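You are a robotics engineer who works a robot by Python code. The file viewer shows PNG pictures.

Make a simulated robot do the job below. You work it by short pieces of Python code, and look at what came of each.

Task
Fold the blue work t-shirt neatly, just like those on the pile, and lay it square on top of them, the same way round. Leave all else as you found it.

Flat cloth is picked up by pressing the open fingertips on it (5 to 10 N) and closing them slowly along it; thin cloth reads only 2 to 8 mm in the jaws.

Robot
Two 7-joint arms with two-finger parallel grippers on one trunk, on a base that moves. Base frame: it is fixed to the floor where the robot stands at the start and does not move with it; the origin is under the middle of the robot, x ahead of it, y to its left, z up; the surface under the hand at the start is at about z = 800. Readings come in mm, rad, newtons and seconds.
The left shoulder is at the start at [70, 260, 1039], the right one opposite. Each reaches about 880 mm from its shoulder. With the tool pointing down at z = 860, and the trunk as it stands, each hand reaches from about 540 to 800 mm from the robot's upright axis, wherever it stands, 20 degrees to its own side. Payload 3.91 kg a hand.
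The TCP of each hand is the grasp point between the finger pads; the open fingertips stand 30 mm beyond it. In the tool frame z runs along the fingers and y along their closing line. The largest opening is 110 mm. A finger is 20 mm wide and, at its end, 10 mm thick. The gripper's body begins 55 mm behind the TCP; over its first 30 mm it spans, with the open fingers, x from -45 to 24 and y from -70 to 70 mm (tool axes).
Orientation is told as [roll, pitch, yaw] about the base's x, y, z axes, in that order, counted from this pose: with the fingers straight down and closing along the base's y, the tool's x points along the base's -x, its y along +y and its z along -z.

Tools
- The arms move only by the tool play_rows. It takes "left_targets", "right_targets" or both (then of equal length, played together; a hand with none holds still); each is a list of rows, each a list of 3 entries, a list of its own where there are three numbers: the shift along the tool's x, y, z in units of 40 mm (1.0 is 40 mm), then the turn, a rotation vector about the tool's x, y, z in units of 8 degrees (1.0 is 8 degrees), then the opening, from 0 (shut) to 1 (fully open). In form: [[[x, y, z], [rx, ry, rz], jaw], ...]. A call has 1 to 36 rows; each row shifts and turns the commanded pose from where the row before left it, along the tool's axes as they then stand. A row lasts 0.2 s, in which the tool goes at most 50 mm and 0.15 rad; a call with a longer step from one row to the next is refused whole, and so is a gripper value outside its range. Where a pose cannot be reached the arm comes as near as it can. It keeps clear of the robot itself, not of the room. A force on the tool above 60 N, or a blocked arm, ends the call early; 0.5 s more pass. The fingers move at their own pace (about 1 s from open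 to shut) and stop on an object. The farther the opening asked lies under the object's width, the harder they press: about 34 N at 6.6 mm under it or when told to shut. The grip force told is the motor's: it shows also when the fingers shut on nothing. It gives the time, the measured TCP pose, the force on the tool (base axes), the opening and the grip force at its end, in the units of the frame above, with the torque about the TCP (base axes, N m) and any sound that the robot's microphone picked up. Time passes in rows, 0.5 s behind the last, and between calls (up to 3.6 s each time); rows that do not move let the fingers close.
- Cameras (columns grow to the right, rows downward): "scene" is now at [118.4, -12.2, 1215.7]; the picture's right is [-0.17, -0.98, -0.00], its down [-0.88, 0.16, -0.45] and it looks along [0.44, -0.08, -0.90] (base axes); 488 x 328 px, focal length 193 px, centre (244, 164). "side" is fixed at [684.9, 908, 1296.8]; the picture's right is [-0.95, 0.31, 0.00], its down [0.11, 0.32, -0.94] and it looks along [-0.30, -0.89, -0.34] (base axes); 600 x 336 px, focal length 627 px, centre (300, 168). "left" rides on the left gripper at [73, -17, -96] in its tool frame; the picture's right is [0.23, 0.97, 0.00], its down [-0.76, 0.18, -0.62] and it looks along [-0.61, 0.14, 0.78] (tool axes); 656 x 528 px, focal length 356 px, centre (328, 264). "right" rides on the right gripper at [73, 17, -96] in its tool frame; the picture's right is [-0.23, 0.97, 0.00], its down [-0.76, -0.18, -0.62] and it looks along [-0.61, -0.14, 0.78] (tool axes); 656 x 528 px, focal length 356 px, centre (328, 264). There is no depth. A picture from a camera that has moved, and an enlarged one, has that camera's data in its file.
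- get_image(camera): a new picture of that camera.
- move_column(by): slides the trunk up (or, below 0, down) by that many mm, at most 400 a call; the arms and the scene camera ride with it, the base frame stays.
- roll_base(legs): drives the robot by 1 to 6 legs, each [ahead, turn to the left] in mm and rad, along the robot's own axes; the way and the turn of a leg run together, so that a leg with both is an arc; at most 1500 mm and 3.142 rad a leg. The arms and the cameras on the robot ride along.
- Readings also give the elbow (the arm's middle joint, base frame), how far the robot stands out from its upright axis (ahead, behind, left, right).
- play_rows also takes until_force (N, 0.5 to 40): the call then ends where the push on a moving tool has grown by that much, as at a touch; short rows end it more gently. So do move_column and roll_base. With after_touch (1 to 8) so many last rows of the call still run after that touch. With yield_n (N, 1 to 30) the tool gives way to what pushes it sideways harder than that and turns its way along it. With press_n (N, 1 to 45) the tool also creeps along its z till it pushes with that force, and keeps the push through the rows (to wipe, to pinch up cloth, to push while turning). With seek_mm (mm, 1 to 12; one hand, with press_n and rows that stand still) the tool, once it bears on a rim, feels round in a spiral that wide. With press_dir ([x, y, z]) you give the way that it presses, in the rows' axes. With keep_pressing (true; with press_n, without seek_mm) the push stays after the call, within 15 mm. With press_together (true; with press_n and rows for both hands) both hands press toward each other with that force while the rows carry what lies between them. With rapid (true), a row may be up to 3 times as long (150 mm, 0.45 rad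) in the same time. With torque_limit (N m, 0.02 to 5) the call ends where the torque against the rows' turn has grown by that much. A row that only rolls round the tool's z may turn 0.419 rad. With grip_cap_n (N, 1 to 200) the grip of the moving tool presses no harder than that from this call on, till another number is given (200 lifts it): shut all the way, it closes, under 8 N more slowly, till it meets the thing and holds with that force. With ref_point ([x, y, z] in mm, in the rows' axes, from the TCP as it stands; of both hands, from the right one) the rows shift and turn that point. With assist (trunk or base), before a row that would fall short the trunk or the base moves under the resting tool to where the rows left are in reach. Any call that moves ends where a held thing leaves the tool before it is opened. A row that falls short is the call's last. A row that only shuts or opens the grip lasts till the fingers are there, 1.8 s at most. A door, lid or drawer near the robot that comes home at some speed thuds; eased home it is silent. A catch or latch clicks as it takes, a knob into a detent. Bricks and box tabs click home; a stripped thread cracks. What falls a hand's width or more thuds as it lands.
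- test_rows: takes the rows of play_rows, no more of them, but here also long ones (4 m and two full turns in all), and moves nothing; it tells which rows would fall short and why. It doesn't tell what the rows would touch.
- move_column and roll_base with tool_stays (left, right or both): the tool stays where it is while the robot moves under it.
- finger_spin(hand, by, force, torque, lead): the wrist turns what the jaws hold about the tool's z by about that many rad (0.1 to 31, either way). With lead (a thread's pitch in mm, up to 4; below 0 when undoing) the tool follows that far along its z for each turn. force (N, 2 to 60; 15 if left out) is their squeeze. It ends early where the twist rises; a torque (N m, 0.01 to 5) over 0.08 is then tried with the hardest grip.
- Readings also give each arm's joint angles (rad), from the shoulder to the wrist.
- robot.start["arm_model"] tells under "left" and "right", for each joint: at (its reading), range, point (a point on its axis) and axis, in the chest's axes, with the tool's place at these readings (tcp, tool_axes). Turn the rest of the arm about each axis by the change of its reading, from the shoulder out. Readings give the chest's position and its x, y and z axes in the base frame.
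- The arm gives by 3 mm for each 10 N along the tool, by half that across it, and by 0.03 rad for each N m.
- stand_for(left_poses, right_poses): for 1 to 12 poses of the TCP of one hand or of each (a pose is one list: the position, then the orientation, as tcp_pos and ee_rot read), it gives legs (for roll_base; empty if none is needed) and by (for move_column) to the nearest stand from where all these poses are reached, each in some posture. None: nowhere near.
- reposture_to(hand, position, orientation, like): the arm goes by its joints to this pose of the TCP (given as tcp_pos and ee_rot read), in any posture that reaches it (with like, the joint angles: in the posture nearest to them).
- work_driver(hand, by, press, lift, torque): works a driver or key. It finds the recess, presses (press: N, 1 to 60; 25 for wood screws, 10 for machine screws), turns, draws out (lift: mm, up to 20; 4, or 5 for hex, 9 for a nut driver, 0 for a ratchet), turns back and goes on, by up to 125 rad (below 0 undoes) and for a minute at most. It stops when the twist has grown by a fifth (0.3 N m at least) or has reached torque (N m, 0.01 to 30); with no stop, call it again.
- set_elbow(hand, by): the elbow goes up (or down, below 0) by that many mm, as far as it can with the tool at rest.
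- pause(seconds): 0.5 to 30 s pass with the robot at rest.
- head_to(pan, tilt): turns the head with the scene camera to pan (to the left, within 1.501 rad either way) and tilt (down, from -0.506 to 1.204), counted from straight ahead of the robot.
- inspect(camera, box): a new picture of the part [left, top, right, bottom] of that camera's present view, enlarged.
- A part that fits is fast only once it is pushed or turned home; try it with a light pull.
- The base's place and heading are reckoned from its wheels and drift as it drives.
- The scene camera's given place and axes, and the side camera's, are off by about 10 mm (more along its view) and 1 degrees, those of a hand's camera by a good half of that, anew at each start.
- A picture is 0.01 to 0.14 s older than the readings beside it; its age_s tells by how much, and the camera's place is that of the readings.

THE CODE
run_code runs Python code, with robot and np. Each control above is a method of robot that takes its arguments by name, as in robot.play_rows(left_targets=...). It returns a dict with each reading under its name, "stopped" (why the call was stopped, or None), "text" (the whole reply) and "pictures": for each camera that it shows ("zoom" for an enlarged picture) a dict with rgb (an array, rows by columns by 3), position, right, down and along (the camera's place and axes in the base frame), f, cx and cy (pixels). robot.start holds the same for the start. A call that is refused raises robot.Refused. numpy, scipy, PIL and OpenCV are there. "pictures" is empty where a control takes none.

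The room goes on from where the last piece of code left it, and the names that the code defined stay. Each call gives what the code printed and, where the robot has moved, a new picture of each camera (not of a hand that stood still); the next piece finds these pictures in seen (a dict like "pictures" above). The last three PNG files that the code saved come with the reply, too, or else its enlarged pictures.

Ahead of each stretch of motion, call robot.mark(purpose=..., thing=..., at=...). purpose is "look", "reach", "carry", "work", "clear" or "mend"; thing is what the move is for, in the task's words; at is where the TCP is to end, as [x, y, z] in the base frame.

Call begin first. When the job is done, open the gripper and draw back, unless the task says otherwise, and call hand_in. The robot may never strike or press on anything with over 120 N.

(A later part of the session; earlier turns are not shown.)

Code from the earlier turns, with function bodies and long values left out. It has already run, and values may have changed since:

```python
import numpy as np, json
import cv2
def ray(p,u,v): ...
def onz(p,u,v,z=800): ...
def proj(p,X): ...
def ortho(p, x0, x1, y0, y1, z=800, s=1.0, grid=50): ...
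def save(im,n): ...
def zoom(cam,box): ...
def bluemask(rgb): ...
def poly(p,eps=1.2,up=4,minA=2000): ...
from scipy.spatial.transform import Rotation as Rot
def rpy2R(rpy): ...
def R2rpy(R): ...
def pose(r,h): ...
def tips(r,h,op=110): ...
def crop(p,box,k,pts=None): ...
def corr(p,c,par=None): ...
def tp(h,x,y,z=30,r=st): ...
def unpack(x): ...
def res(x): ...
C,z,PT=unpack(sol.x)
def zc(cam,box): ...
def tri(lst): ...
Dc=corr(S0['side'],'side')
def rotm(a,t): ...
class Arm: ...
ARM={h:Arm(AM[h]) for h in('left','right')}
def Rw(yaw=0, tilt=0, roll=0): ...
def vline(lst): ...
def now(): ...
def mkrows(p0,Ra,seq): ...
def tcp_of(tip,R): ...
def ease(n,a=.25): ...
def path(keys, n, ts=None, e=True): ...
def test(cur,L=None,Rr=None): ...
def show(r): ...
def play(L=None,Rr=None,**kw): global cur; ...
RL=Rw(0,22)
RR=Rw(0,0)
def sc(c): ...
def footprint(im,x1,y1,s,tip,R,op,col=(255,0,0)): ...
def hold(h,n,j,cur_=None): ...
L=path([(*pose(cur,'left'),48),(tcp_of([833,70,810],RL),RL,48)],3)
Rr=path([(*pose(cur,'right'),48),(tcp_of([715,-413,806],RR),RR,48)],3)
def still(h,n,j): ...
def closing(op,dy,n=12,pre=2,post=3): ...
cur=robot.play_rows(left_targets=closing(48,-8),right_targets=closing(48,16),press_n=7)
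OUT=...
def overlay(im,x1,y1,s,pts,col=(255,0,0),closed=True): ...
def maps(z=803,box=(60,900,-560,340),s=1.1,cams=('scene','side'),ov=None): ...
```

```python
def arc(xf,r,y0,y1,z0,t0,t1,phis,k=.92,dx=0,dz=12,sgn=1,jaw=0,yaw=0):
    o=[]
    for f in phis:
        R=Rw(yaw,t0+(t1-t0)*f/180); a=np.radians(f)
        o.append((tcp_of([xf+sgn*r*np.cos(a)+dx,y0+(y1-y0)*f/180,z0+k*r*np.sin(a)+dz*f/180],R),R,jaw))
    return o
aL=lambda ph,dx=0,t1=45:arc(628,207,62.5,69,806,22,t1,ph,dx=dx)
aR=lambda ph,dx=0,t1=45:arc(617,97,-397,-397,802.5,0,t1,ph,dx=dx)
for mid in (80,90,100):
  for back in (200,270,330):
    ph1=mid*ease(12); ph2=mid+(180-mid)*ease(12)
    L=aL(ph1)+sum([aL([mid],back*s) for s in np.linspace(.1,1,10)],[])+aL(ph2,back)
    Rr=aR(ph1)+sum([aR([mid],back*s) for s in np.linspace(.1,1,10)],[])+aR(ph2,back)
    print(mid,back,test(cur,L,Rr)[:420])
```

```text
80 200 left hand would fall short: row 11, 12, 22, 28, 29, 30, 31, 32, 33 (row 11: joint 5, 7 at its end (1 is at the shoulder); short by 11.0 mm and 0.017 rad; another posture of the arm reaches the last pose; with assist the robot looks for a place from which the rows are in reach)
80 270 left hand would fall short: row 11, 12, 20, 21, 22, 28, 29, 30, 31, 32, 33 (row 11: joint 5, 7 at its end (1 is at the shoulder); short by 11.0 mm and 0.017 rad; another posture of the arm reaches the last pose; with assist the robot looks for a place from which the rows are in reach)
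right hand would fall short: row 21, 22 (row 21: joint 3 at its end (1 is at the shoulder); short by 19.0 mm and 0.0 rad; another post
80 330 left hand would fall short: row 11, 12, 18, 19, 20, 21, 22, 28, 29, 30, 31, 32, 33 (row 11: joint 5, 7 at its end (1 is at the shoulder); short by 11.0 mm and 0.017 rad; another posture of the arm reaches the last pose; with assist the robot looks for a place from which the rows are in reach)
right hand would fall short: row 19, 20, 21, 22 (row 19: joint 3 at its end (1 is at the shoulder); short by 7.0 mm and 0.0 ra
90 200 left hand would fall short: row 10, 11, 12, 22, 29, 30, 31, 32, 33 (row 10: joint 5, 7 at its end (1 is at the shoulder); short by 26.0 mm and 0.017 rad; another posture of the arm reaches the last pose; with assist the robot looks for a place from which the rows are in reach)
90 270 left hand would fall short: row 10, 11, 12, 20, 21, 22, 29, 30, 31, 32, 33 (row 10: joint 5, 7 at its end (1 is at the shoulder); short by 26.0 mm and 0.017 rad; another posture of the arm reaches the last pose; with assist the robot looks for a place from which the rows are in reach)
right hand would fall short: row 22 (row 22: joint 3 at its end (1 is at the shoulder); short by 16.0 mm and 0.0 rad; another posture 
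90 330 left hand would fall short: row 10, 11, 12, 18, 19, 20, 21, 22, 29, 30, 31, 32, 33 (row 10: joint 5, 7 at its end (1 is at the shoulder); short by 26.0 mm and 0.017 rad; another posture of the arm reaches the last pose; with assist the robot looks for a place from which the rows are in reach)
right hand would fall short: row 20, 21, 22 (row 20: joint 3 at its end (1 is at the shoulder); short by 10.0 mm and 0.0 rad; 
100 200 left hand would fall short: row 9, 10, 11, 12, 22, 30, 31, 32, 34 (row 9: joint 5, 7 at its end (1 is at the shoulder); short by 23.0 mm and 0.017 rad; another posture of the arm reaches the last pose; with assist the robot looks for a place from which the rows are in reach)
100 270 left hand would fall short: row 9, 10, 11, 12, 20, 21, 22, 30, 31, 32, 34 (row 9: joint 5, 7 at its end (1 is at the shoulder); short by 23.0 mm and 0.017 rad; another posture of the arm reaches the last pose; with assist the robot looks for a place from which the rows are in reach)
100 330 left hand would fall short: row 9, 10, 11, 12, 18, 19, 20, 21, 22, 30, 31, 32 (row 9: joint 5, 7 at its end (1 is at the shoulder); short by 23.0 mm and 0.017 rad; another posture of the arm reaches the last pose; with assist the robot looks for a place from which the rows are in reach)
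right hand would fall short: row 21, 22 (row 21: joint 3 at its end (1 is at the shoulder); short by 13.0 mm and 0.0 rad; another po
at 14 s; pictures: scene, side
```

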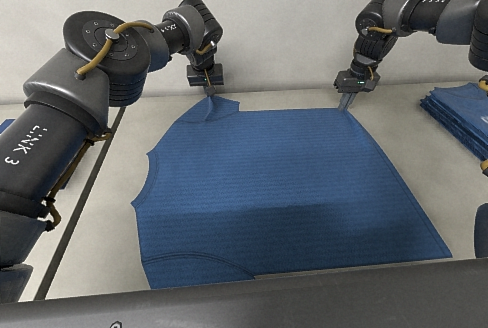

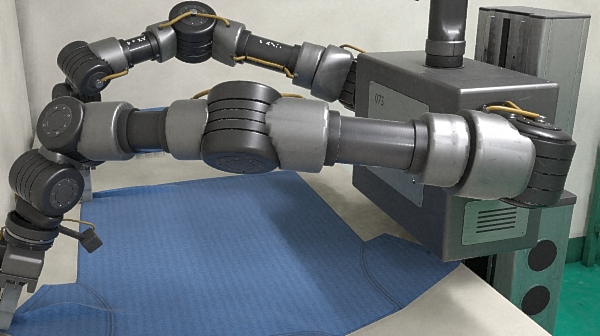

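```python
from scipy.optimize import minimize
import time
def ikm(h,p,R,q0,n=40):
    # IK that also climbs away from the joint limits; returns q, error, smallest margin
    A=ARM[h];q=np.array(q0,float);lo,hi=A.rng.T
    for k in range(n):
        x,Rx,P,Ax=A.fk(q)
        e=np.r_[(p-x)/300,Rot.from_matrix(R@Rx.T).as_rotvec()]
        J=np.vstack([np.cross(Ax,x-P).T/300,Ax.T])
        dq=J.T@np.linalg.solve(J@J.T+3e-4*np.eye(6),e)
        nv=np.linalg.svd(J)[2][-1]
        m=np.r_[q-lo,hi-q]; dm=np.r_[nv,-nv]; w=np.exp(-(m-m.min())/.04)
        g=(w*dm).sum()/w.sum(); H=(w*dm*dm).sum()/w.sum()/.04+.5
        s=np.clip(g/H,-.08,.08)
        if k<n-4: dq=dq+s*nv
        mx=np.abs(dq).max()
        if mx>.25: dq*=.25/mx
        q=q+dq
        if mx<2e-3 and np.abs(e).max()<1e-3: break
    m=np.minimum(q-lo,hi-q)
    return q,np.abs(e).max(),m.min(),int(m.argmin())+1
def track(h,seq,base,cz,q0):
    # base=(x,y,heading deg), or a list of them
    q=np.array(q0,float);o=[]
    for i,(p,R,*_) in enumerate(seq):
        b=base[i] if isinstance(base,list) else base; c=cz[i] if isinstance(cz,list) else cz
        B=Rot.from_euler('z',b[2],degrees=True).as_matrix()
        q2,e,m,j=ikm(h,B.T@(p-[b[0],b[1],c]),B.T@R,q)
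        if e<5e-3: q=q2
        o.append((m if e<5e-3 else -9,j,q2))
    return o
def fmt(o): return ' '.join(('  X   ' if m<-5 else f'{m:5.2f}{j}') for m,j,_ in o)
t0=time.time()
qL=cur['left_joint angles'];qR=cur['right_joint angles']
xs=list(range(850,250,-50))
print(' '*22,' '.join(f'{x:6d}' for x in xs))
for cz in(1039,1140,1240):
  for z in (815,990):
    for tilt in(0,25,45):
      for yaw in (0,-30):
        R=Rw(yaw,tilt)
        seq=[(tcp_of([x,65,z],R),R) for x in xs]
        print(f'{cz} z{z} t{tilt:2d} yaw{yaw:4d} ',fmt(track('left',seq,(0,0,0),cz,qL)))
print(time.time()-t0)
```

```text
850    800    750    700    650    600    550    500    450    400    350    300
1039 z815 t 0 yaw   0    X      X      X    -0.203  0.262  0.217  0.077 -0.097 -0.287 -0.507 -0.747 -0.857
1039 z815 t 0 yaw -30    X      X      X    -0.213  0.262  0.383  0.425  0.337  0.187 -0.007 -0.227 -0.277
1039 z815 t25 yaw   0    X    -0.043  0.342  0.277  0.127 -0.067 -0.277 -0.517 -0.777 -1.027 -1.227 -1.387
1039 z815 t25 yaw -30    X     0.213  0.472  0.555  0.555  0.477  0.337  0.157 -0.087 -0.167 -0.207 -0.252
1039 z815 t45 yaw   0   0.362  0.462  0.402  0.366  0.246  0.126  0.016 -0.116 -0.186 -0.236 -0.266 -0.314
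1039 z815 t45 yaw -30   0.472  0.652  0.752  0.735  0.695  0.504  0.324  0.087 -0.097 -0.203 -0.264 -0.394
1039 z990 t 0 yaw   0    X      X      X    -0.423 -0.133  0.233  0.177  0.037 -0.147 -0.347 -0.567 -0.817
1039 z990 t 0 yaw -30    X      X      X    -0.423 -0.133  0.233  0.353  0.427  0.287  0.137 -0.067 -0.297
1039 z990 t25 yaw   0    X    -0.433  0.192  0.297  0.167  0.027 -0.157 -0.337 -0.537 -0.747 -0.867 -0.797
1039 z990 t25 yaw -30    X    -0.213  0.342  0.485  0.505  0.457  0.337  0.197  0.017 -0.177 -0.247 -0.347
1039 z990 t45 yaw   0   0.142  0.372  0.297  0.137 -0.067 -0.267 -0.487 -0.717 -0.947 -0.967 -0.857 -0.987
1039 z990 t45 yaw -30   0.382  0.592  0.655  0.635  0.527  0.397  0.217 -0.007 -0.087 -0.147 -0.251 -0.411
1140 z815 t 0 yaw   0    X      X      X    -0.243  0.262  0.257  0.117 -0.057 -0.237 -0.447 -0.687 -0.937
1140 z815 t 0 yaw -30    X      X      X    -0.233  0.262  0.392  0.435  0.367  0.227  0.057 -0.167 -0.317
1140 z815 t25 yaw   0    X    -0.233  0.342  0.355  0.217  0.037 -0.197 -0.457 -0.747 -1.067 -1.307 -1.487
1140 z815 t25 yaw -30    X     0.073  0.472  0.582  0.595  0.565  0.437  0.267  0.037 -0.197 -0.297 -0.462
1140 z815 t45 yaw   0   0.172  0.492  0.562  0.552  0.486  0.376  0.276  0.176  0.056 -0.026 -0.056 -0.114
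1140 z815 t45 yaw -30   0.392  0.632  0.742  0.822  0.794  0.614  0.444  0.284  0.017 -0.393 -0.094 -0.174
1140 z990 t 0 yaw   0    X      X      X    -0.283  0.203  0.237  0.097 -0.077 -0.267 -0.487 -0.717 -0.877
1140 z990 t 0 yaw -30    X      X      X    -0.283  0.203  0.353  0.413  0.347  0.207  0.027 -0.197 -0.287
1140 z990 t25 yaw   0    X    -0.153  0.302  0.267  0.117 -0.067 -0.257 -0.477 -0.707 -0.907 -0.737 -0.777
1140 z990 t25 yaw -30    X     0.093  0.442  0.525  0.535  0.447  0.307  0.137 -0.087 -0.157 -0.187 -0.214
1140 z990 t45 yaw   0   0.342  0.382  0.302  0.216  0.086 -0.056 -0.186 -0.316 -0.396 -0.466 -0.516 -0.552
1140 z990 t45 yaw -30   0.472  0.642  0.705  0.685  0.597  0.447  0.237  0.027 -0.087 -0.174 -0.304 -0.424
1240 z815 t 0 yaw   0    X      X      X    -0.623  0.182  0.347  0.227  0.087 -0.087 -0.277 -0.487 -0.727
1240 z815 t 0 yaw -30    X      X      X    -0.623  0.182  0.362  0.435  0.435  0.337  0.187  0.017 -0.217
1240 z815 t25 yaw   0    X      X     0.342  0.422  0.382  0.386  0.306  0.236  0.176  0.126  0.066 -0.006
1240 z815 t25 yaw -30    X      X     0.382  0.562  0.642  0.635  0.605  0.507  0.327  0.057 -0.397 -0.677
1240 z815 t45 yaw   0    X     0.412  0.542  0.622  0.682  0.666  0.526  0.416  0.296  0.176  0.036 -0.116
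1240 z815 t45 yaw -30    X     0.522  0.682  0.782  0.852  0.794  0.634  0.484  0.354  0.254  0.164  0.104
1240 z990 t 0 yaw   0    X      X      X    -0.193  0.272  0.227  0.077 -0.097 -0.287 -0.507 -0.747 -0.867
1240 z990 t 0 yaw -30    X      X      X    -0.193  0.272  0.395  0.425  0.337  0.187  0.007 -0.227 -0.287
1240 z990 t25 yaw   0    X    -0.053  0.342  0.297  0.137 -0.057 -0.267 -0.507 -0.787 -1.047 -1.257 -1.407
1240 z990 t25 yaw -30    X     0.223  0.472  0.565  0.565  0.497  0.357  0.167 -0.077 -0.177 -0.227 -0.302
1240 z990 t45 yaw   0   0.362  0.482  0.452  0.416  0.306  0.196  0.086 -0.046 -0.136 -0.166 -0.186 -0.274
1240 z990 t45 yaw -30   0.462  0.652  0.752  0.755  0.714  0.524  0.344  0.127 -0.087 -0.233 -0.323 -0.354
4.078546762466431
at 14 s; pictures: none, as the robot has not moved
```

```python
def arc2(xf,r,y0,y1,z0,tiltk,yawk,phis,k=.92,dx=0,dz=12,sgn=1,jaw=0):
    o=[]
    for f in phis:
        R=Rw(np.interp(f,[0,90,180],yawk),np.interp(f,[0,90,180],tiltk)); a=np.radians(f)
        o.append((tcp_of([xf+sgn*r*np.cos(a)+dx,y0+(y1-y0)*f/180,z0+k*r*np.sin(a)+dz*f/180],R),R,jaw))
    return o
aL=lambda ph,dx=0:arc2(628,207,62.5,69,806,[22,45,45],[0,-20,-10],ph,dx=dx,k=.9)
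aR=lambda ph,dx=0:arc2(617,97,-397,-397,802.5,[0,40,45],[0,0,0],ph,dx=dx,k=.9)
mid=90;back=260
ph1=mid*ease(12); ph2=mid+(180-mid)*ease(12)
L=aL(ph1)+sum([aL([mid],back*s) for s in np.linspace(.1,1,10)],[])+aL(ph2,back)
Rr=aR(ph1)+sum([aR([mid],back*s) for s in np.linspace(.1,1,10)],[])+aR(ph2,back)
t=test(cur,L,Rr);print(t)
if t.startswith('every'):
    robot.mark(purpose='work',thing='fold the far side of the blue t-shirt inward',at=aL([180])[0][0].tolist())
    ph1=mid*ease(16)
    play(aL(ph1),aR(ph1))
```

```text
every row is in reach
t 18.2 stopped None base [77.0, -0.7, -0.002] chest [73.8, -0.0, 1038.8]
left tip [629.2  66.6 993.5] tcp_pos=[609.4, 73.9, 1014.9] ee_rot=[0.005, -0.778, -0.36] contact_force=[-0.5, -0.6, -0.5] opening=3.4 grasp_force=34.4 q [2.08, 0.375, -1.543, 2.124, -1.389, -0.257, 3.005] elbow [461.0, 370.0, 1217.0]
right tip [ 618.  -397.8  892.4] tcp_pos=[598.8, -397.8, 915.4] ee_rot=[0.002, -0.695, -0.004] contact_force=[0.0, 0.3, -0.1] opening=3.4 grasp_force=21.8 q [2.278, 1.121, -2.143, 2.227, -1.105, -0.326, 2.599] elbow [297.0, -590.0, 1148.0]
  > left joints allow a turn about the tool's z of: [5.934, 0.0]
  > right joints allow a turn about the tool's z of: [0.349, -5.585]
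at 18 s; pictures: scene, right, left, side
```

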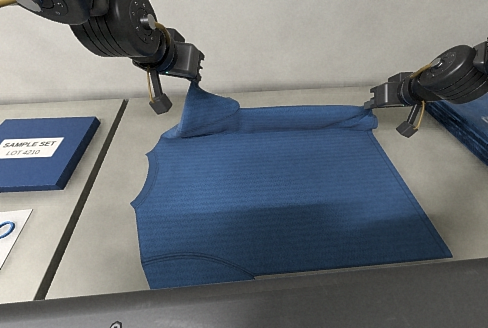

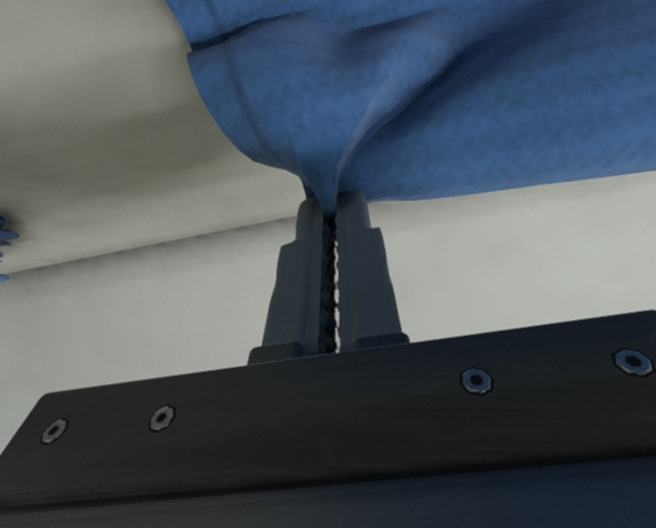

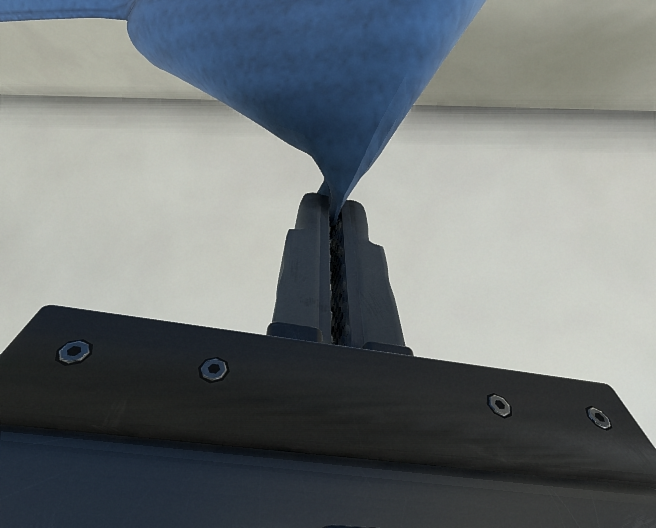

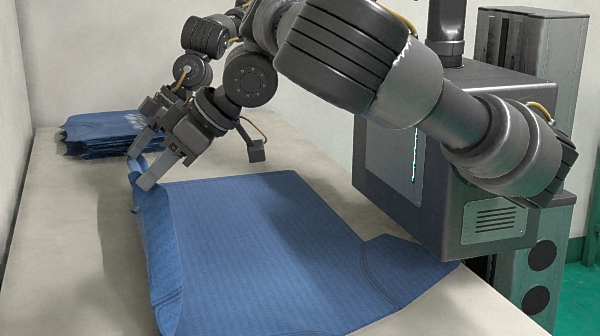

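```python
print('floor seen at',onz(Dc,598,245,0),onz(Dc,598,330,0))
cur=robot.roll_base(legs=[[-260,0]],tool_stays='both'); show(cur)
ph2=90+(155-90)*ease(12)
t=test(cur,aL(ph2),aR(ph2));print(t)
if t.startswith('every') and not cur['stopped']: play(aL(ph2),aR(ph2))
```

```text
floor seen at [-1.53087875e+03 -1.18641587e+03 -2.27373675e-13] [-996.8387139  -614.13901623    0.        ]
t 24.7 stopped None base [-185.9, -1.7, -0.009] chest [-188.7, 1.1, 1040.1]
left tip [627.8  63.9 992.9] tcp_pos=[608.1, 71.3, 1014.3] ee_rot=[0.003, -0.778, -0.361] contact_force=[0.0, -0.6, -0.2] opening=3.4 grasp_force=33.4 q [1.89, 0.103, -1.662, 0.817, -1.025, -0.026, 1.983] elbow [244.0, 267.0, 1157.0]
right tip [ 614.3 -399.7  892.2] tcp_pos=[595.1, -399.6, 915.2] ee_rot=[0.002, -0.695, -0.007] contact_force=[-0.1, 0.5, 0.0] opening=3.4 grasp_force=21.4 q [1.929, 0.583, -2.133, 1.058, -0.78, 0.082, 2.166] elbow [194.0, -447.0, 1140.0]
every row is in reach
t 28.1 stopped None base [-185.8, -1.7, -0.009] chest [-188.6, 1.2, 1039.8]
left tip [440.7  67.3 896.2] tcp_pos=[420.0, 72.0, 917.4] ee_rot=[0.002, -0.787, -0.225] contact_force=[-0.4, -0.6, -0.5] opening=3.4 grasp_force=33.9 q [1.906, 0.305, -1.749, 1.906, -1.239, -0.496, 2.93] elbow [234.0, 344.1, 1156.0]
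right tip [ 528.8 -397.   850. ] tcp_pos=[508.2, -396.9, 871.8] ee_rot=[-0.002, -0.759, 0.0] contact_force=[0.0, 0.4, -0.1] opening=3.4 grasp_force=21.4 q [1.955, 0.84, -2.131, 1.599, -0.73, -0.269, 2.283] elbow [137.0, -524.0, 1127.0]
  > left joints allow a turn about the tool's z of: [6.109, 0.0]
  > right joints allow a turn about the tool's z of: [0.873, -5.411]
at 28 s; pictures: scene, right, left, side
```

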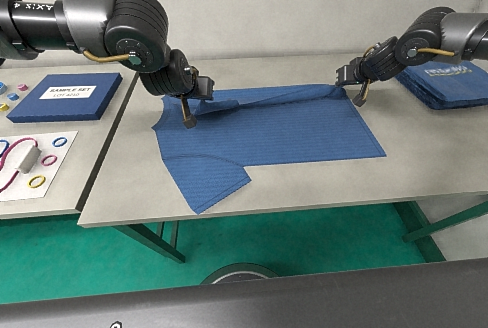

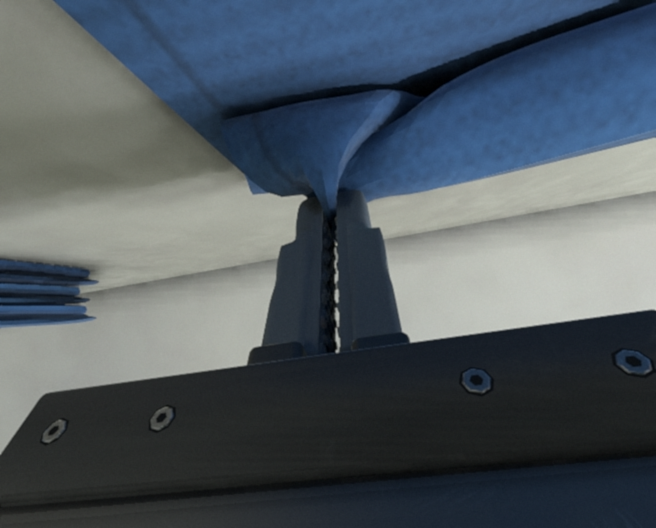

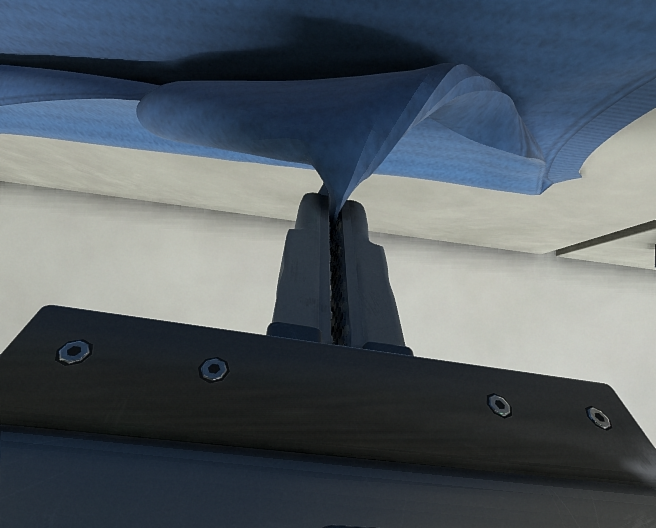

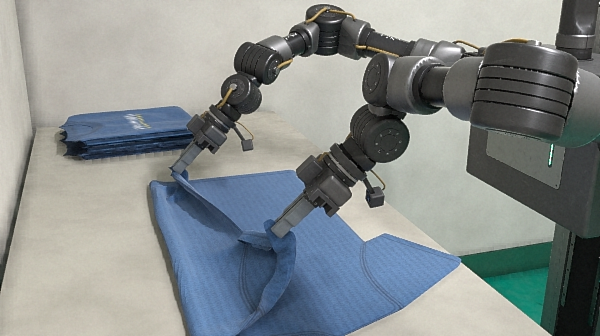

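```python
a=ortho(sc('scene'),60,760,-560,340,z=806,s=1.1); overlay(a,760,340,1.1,OUT); save(a,'a.png')
a=ortho(sc('side'),60,760,-560,340,z=806,s=1.1); overlay(a,760,340,1.1,OUT); save(a,'b.png')
z1=zoom('side',[130,150,340,336]); z2=zoom('scene',[140,60,400,170])
save(np.vstack([cv2.resize(z1['rgb'],(1000,560)),cv2.resize(z2['rgb'],(1000,672))]),'c.png')
```

```text
at 29 s; pictures: a.png, b.png, c.png
```

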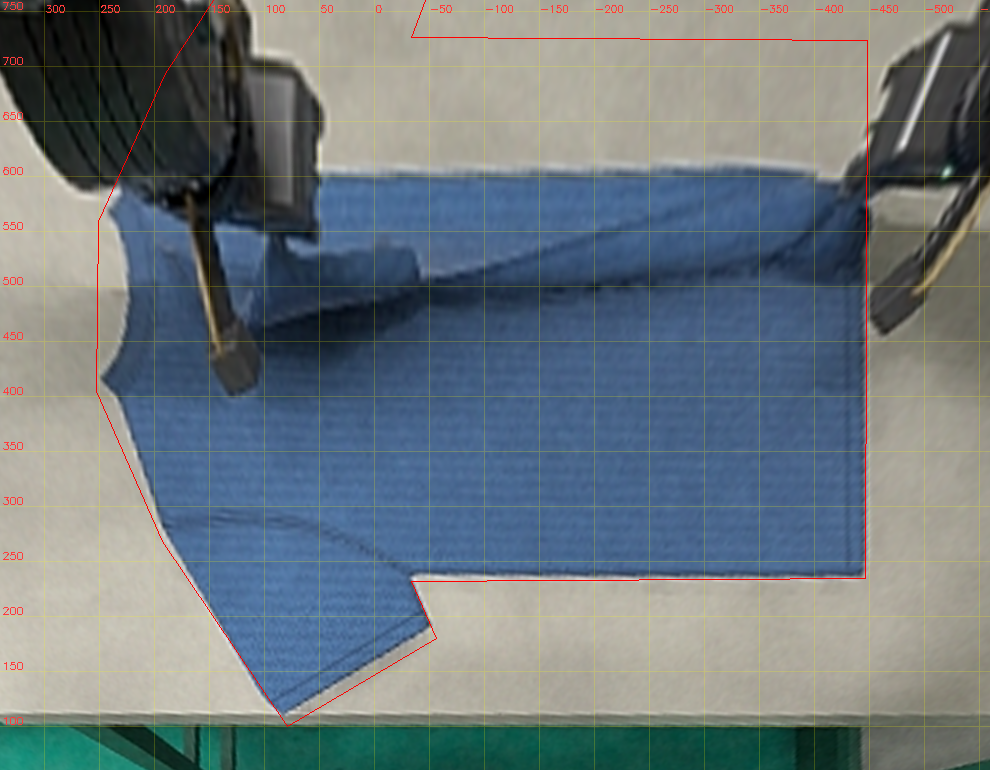

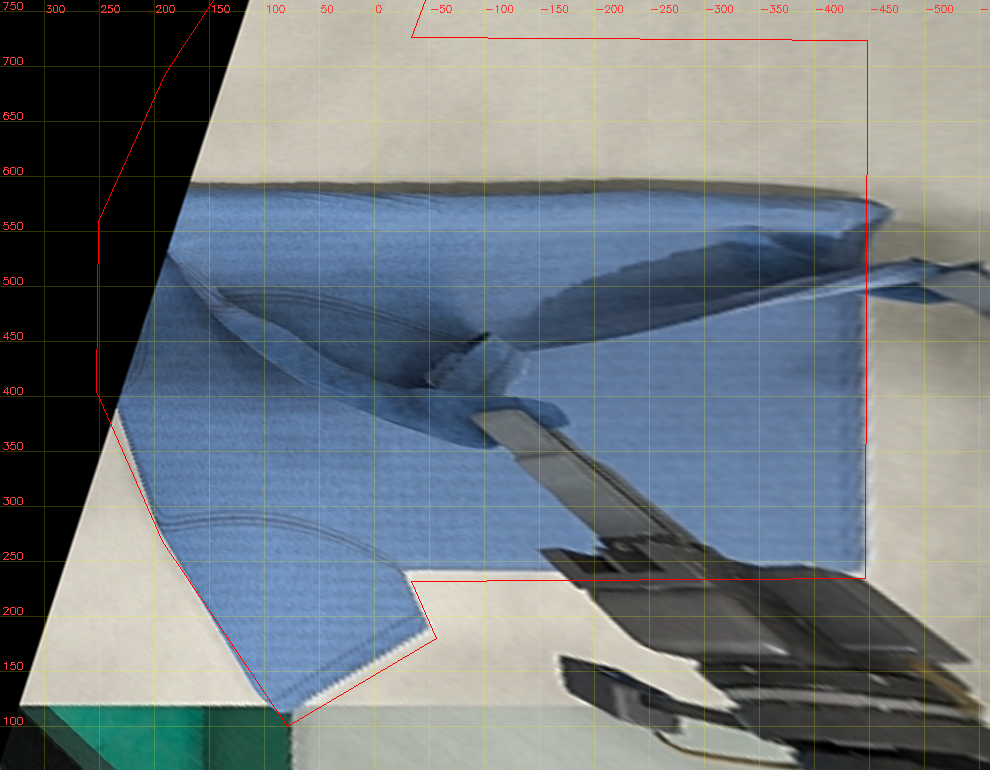

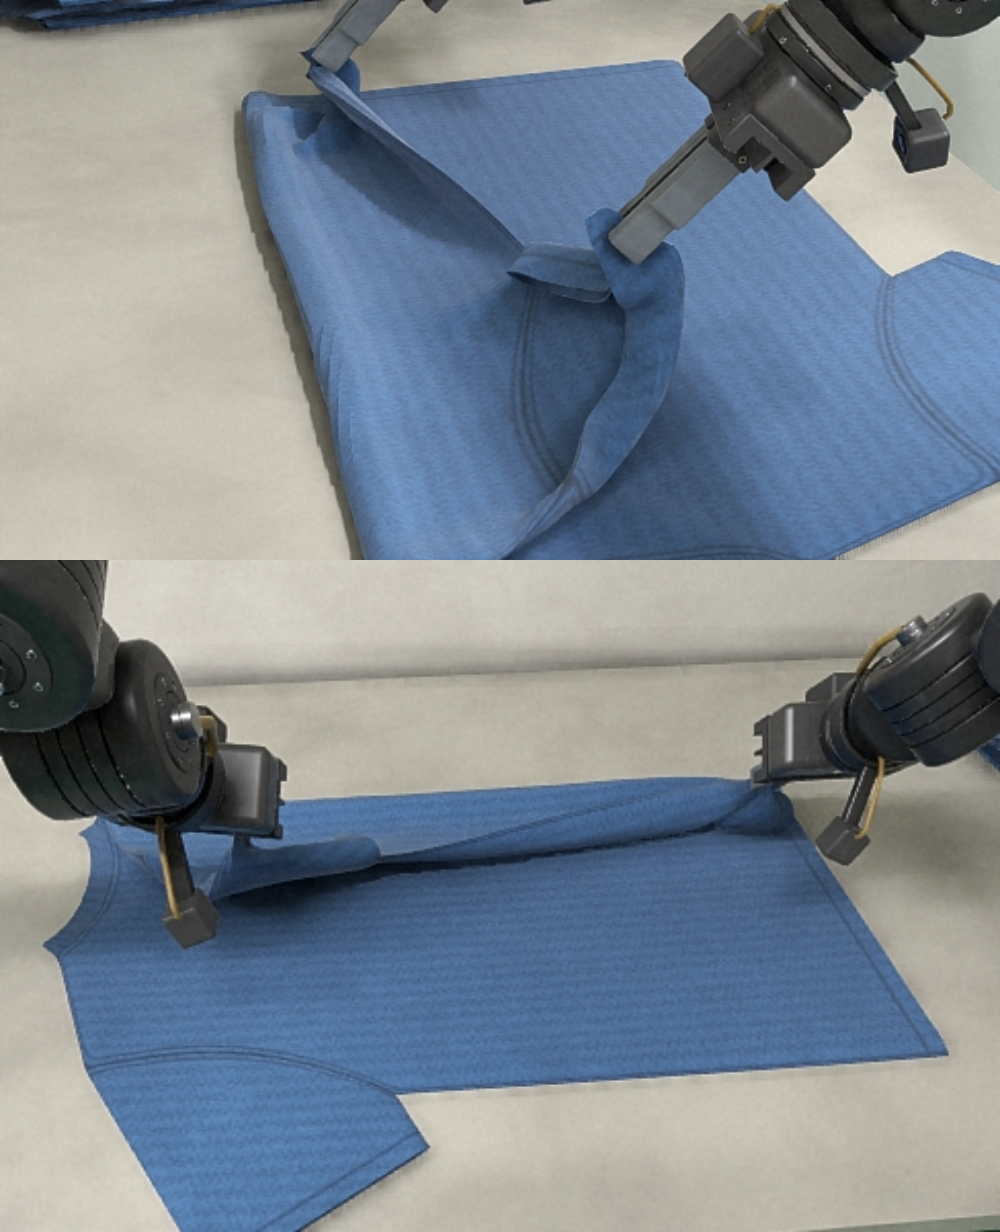

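```python
def K(tip,yaw,tilt,j=0,roll=0):
    R=Rw(yaw,tilt,roll); return (tcp_of(tip,R),R,j)
def C(h,j=0): return (*pose(cur,h),j)
L=path([C('left'),K([510,67,975],-18,48),K([595,66,1020],-20,50),K([655,65,998],-20,52)],14)
Rr=path([C('right'),K([555,-397,890],0,47),K([595,-397,917],0,50),K([640,-397,897],0,52)],14)
L2=path([L[-1],K([600,66,985],-20,60),K([545,67,945],-18,70),K([520,68,905],-15,75)],14)
R2=path([Rr[-1],K([622,-397,888],0,60),K([605,-397,876],0,66),K([595,-397,866],0,68)],14)
t=test(cur,L+L2,Rr+R2);print(t)
if t.startswith('every'):
    robot.mark(purpose='mend',thing='crease of the far side of the blue t-shirt',at=L[-1][0].tolist())
    play(L,Rr)
    maps(z=808,box=(60,760,-560,340),ov=OUT)
```

```text
every row is in reach
t 32.0 stopped None base [-185.8, -1.7, -0.009] chest [-188.7, 0.9, 1039.8]
left tip [655.   65.4 998.2] tcp_pos=[632.8, 73.4, 1016.8] ee_rot=[0.003, -0.904, -0.349] contact_force=[-0.6, -0.7, -0.8] opening=3.4 grasp_force=34.4 q [1.892, 0.127, -1.777, 0.862, -0.829, -0.042, 2.051] elbow [245.0, 277.0, 1153.0]
right tip [ 640.4 -396.7  897. ] tcp_pos=[616.7, -396.7, 915.3] ee_rot=[0.002, -0.913, -0.002] contact_force=[-0.1, 0.4, -0.2] opening=3.4 grasp_force=21.3 q [1.864, 0.654, -2.075, 1.159, -0.578, -0.136, 2.135] elbow [186.0, -469.0, 1117.0]
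  > left joints allow a turn about the tool's z of: [5.585, -3.84]
  > right joints allow a turn about the tool's z of: [5.934, -5.411]
at 32 s; pictures: scene, right, left, side, a.png, b.png
```

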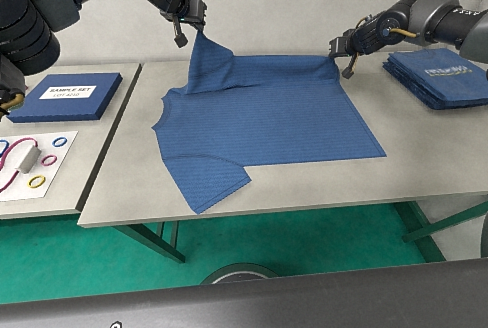

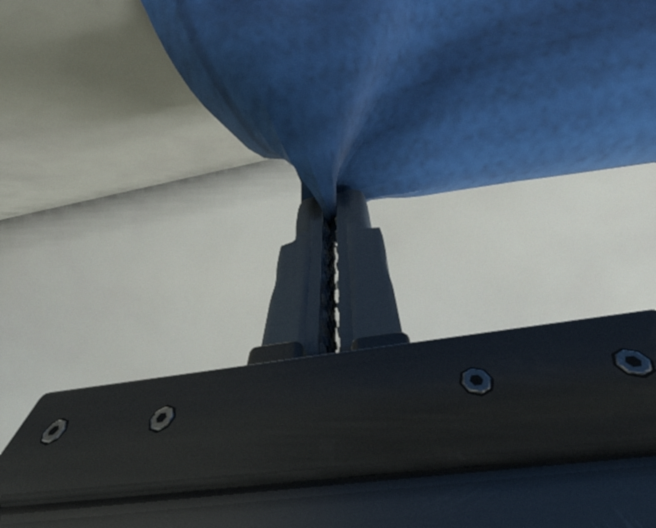

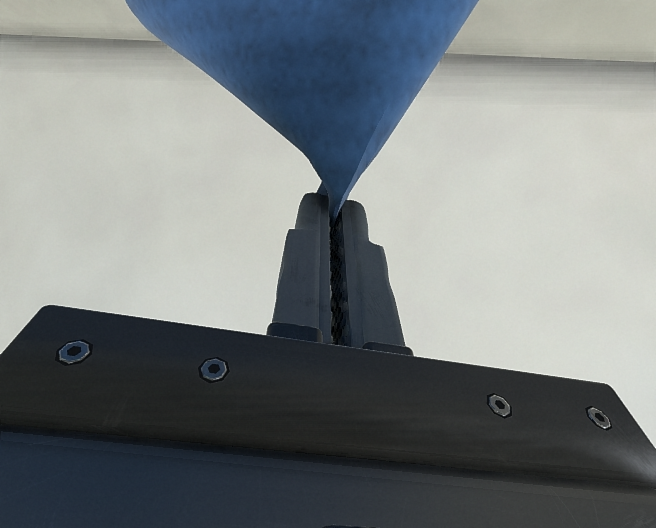

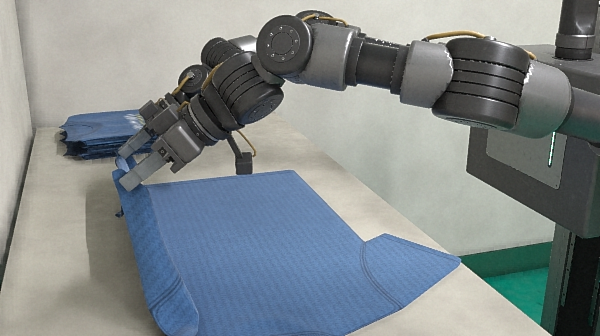

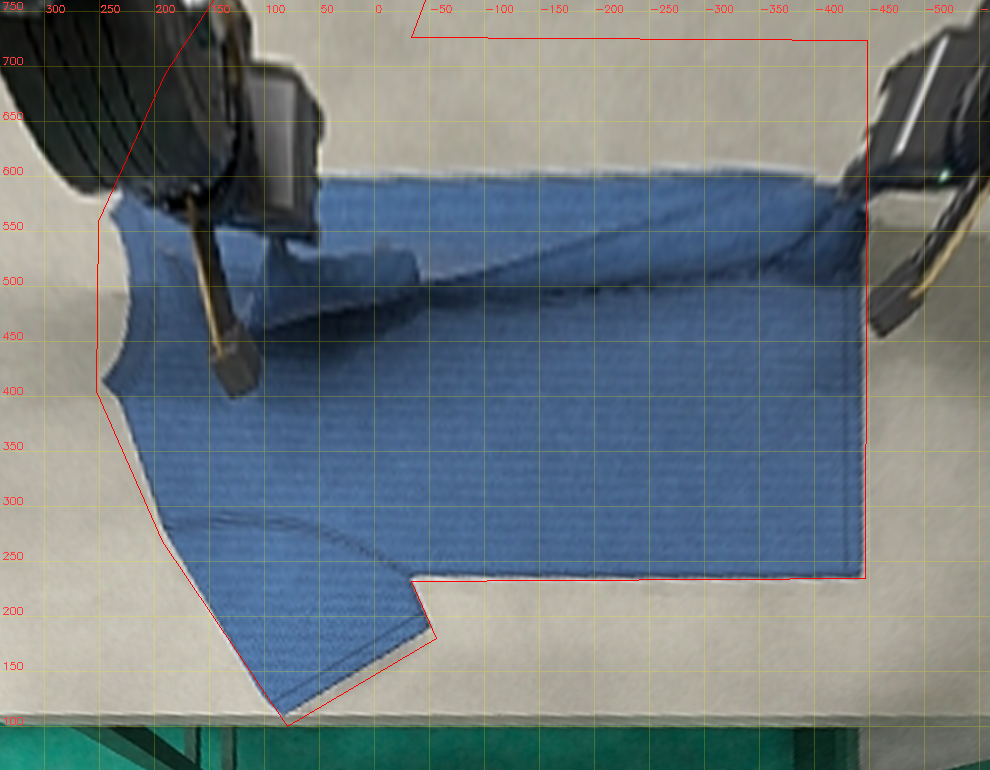

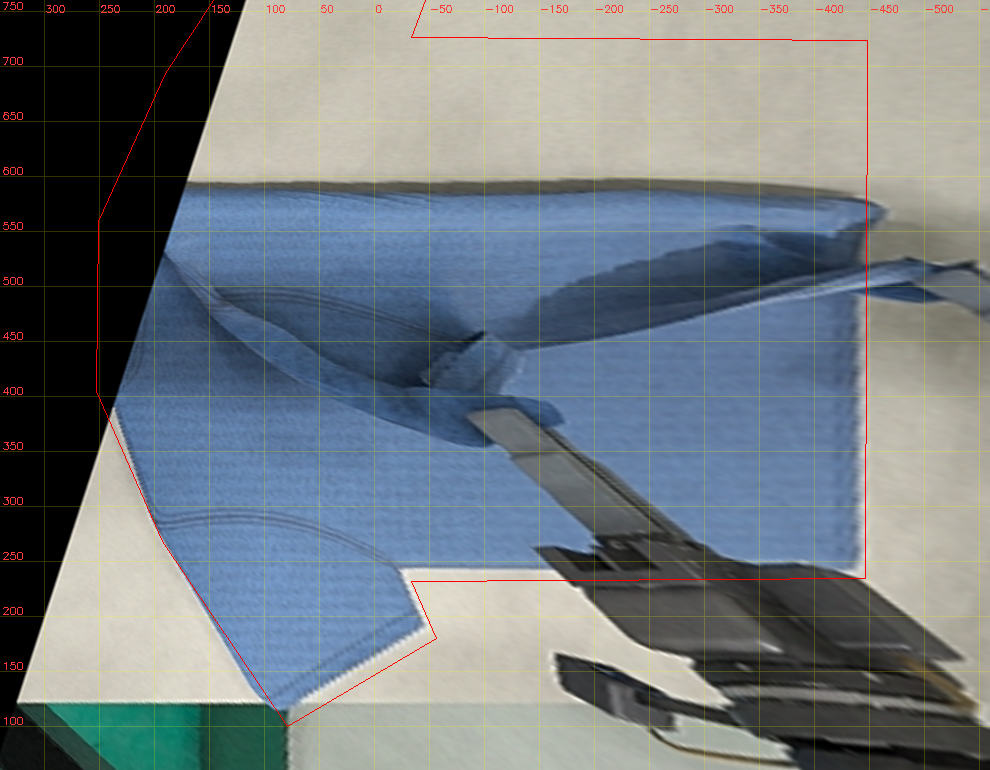

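```python
def sc(c): return corr(robot.get_image(camera=c)['pictures'][c],c)
maps(z=806,box=(60,760,-560,340),ov=OUT)
z1=zoom('side',[90,150,300,336]); z2=zoom('scene',[140,10,380,140])
save(np.vstack([cv2.resize(z1['rgb'],(1000,560)),cv2.resize(z2['rgb'],(1000,672))]),'c.png')
```

```text
at 33 s; pictures: a.png, b.png, c.png
```

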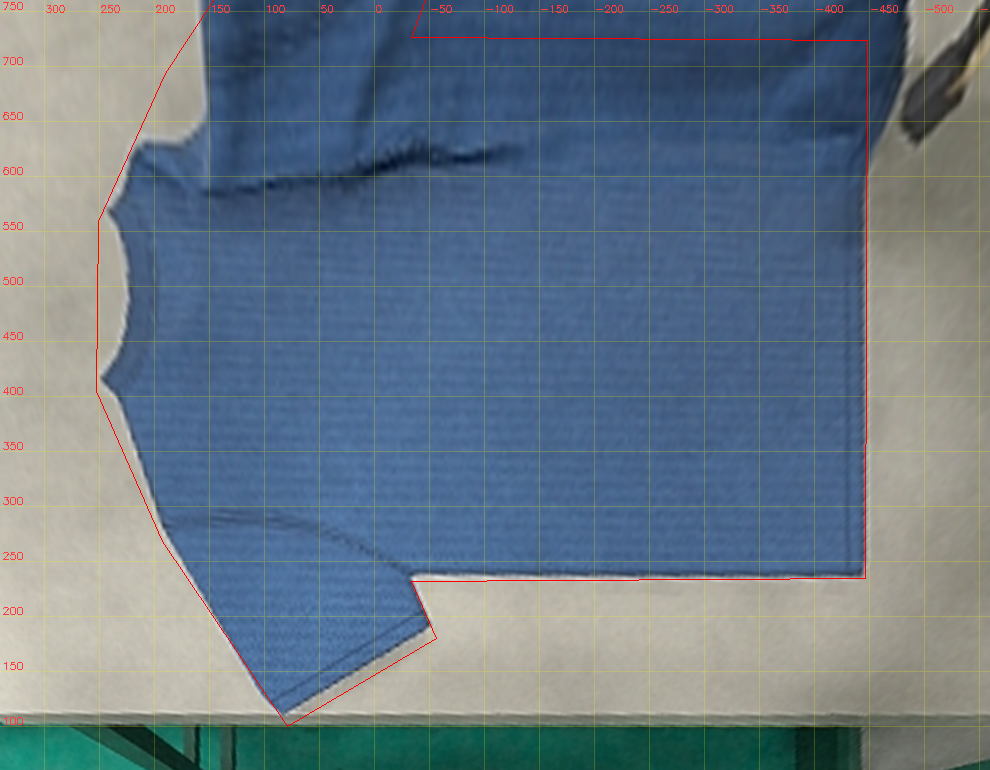

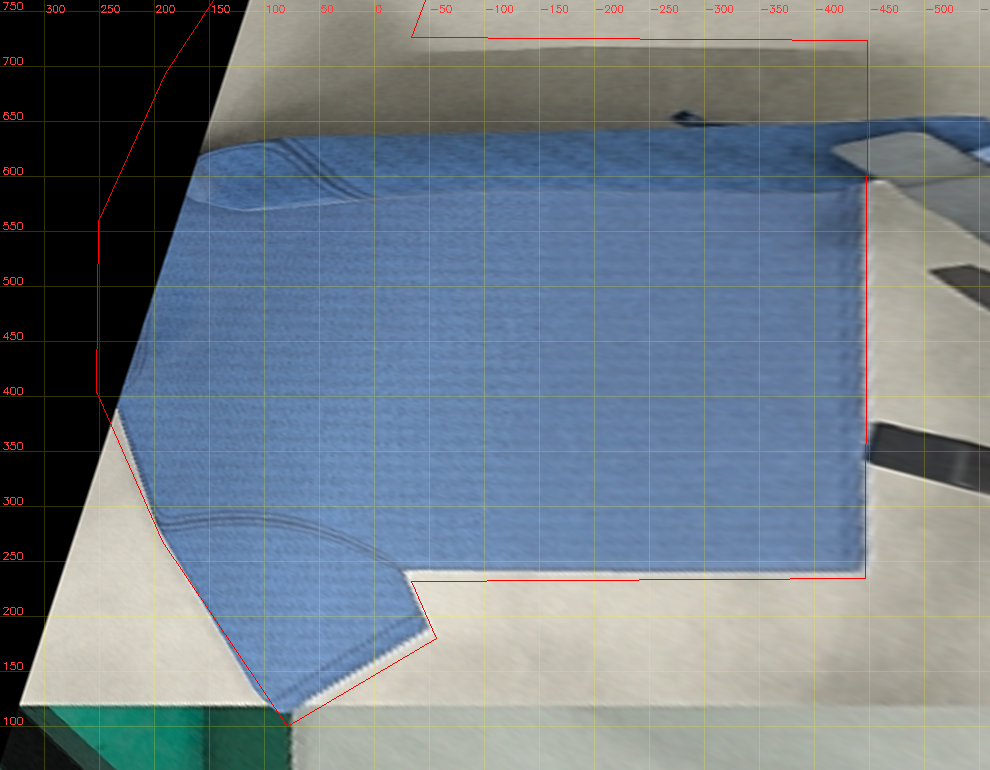

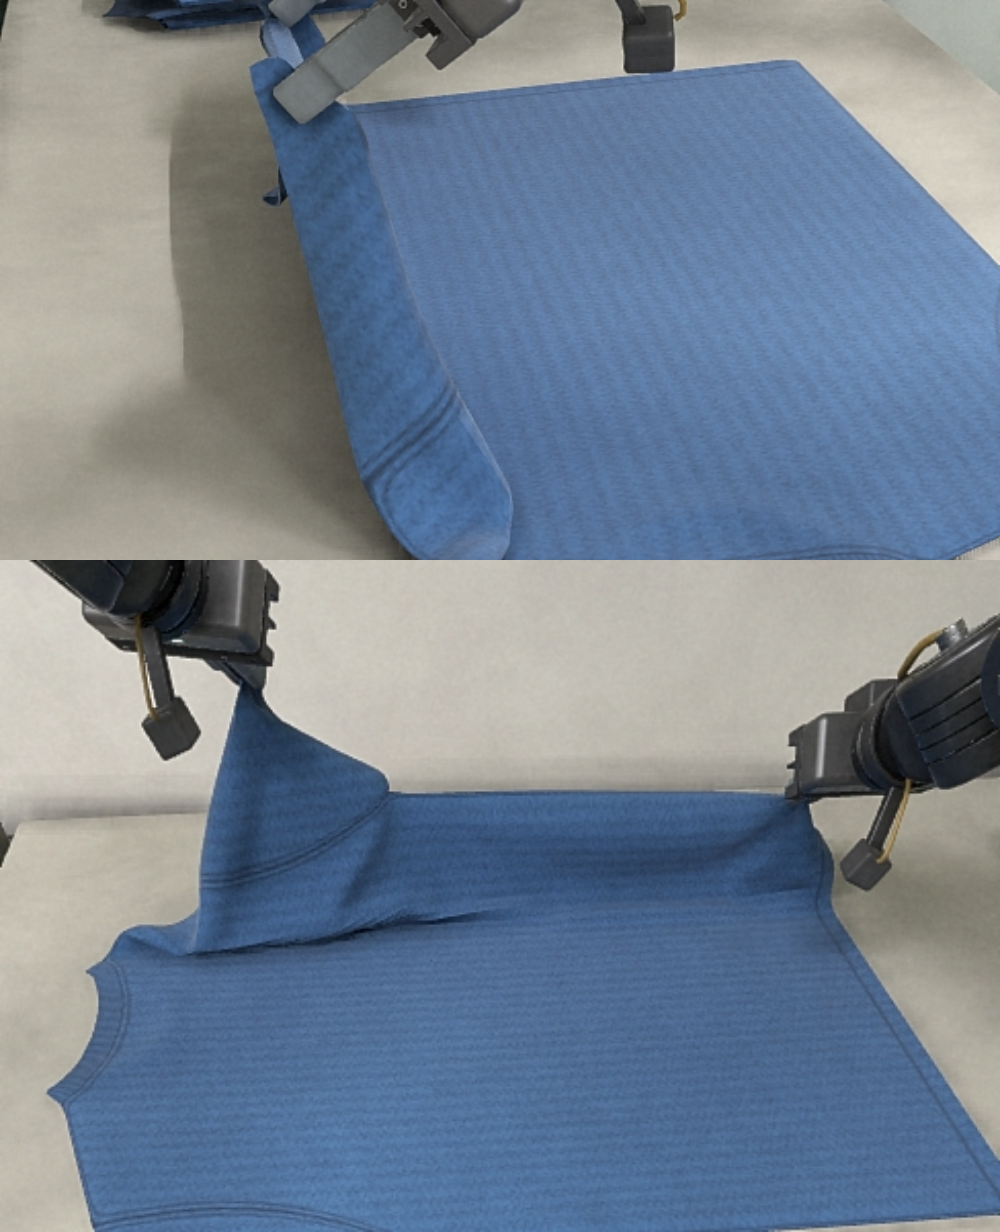

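```python
L=path([C('left'),K([680,62,1022],-15,60),K([706,62,1008],-12,66),K([712,64,978],-12,68)],8)
Rr=path([C('right'),K([645,-397,897],0,56),K([650,-397,893],0,60),K([652,-397,886],0,62)],8)
t=test(cur,L,Rr);print(t)
if t.startswith('every'):
    play(L,Rr)
    maps(z=806,box=(60,760,-560,340),ov=OUT)
    z1=zoom('side',[90,150,300,336]); z2=zoom('scene',[140,10,380,140])
    save(np.vstack([cv2.resize(z1['rgb'],(1000,560)),cv2.resize(z2['rgb'],(1000,672))]),'c.png')
```

```text
every row is in reach
t 34.6 stopped None base [-185.8, -1.7, -0.009] chest [-188.5, 1.3, 1041.0]
left tip [712.1  64.5 977.9] tcp_pos=[684.9, 70.4, 989.1] ee_rot=[0.0, -1.187, -0.213] contact_force=[-0.3, -0.2, -0.7] opening=3.4 grasp_force=33.4 q [1.742, 0.108, -1.803, 0.826, -0.489, -0.332, 2.03] elbow [258.0, 270.0, 1099.0]
right tip [ 651.4 -397.3  886. ] tcp_pos=[625.0, -397.4, 900.2] ee_rot=[-0.005, -1.077, 0.009] contact_force=[0.0, 0.5, 0.0] opening=3.4 grasp_force=21.5 q [1.792, 0.702, -2.094, 1.23, -0.344, -0.291, 2.084] elbow [181.0, -485.0, 1093.0]
  > left joints allow a turn about the tool's z of: [5.585, -3.491]
  > right joints allow a turn about the tool's z of: [5.934, -5.411]
at 35 s; pictures: scene, right, left, side, a.png, b.png, c.png
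```

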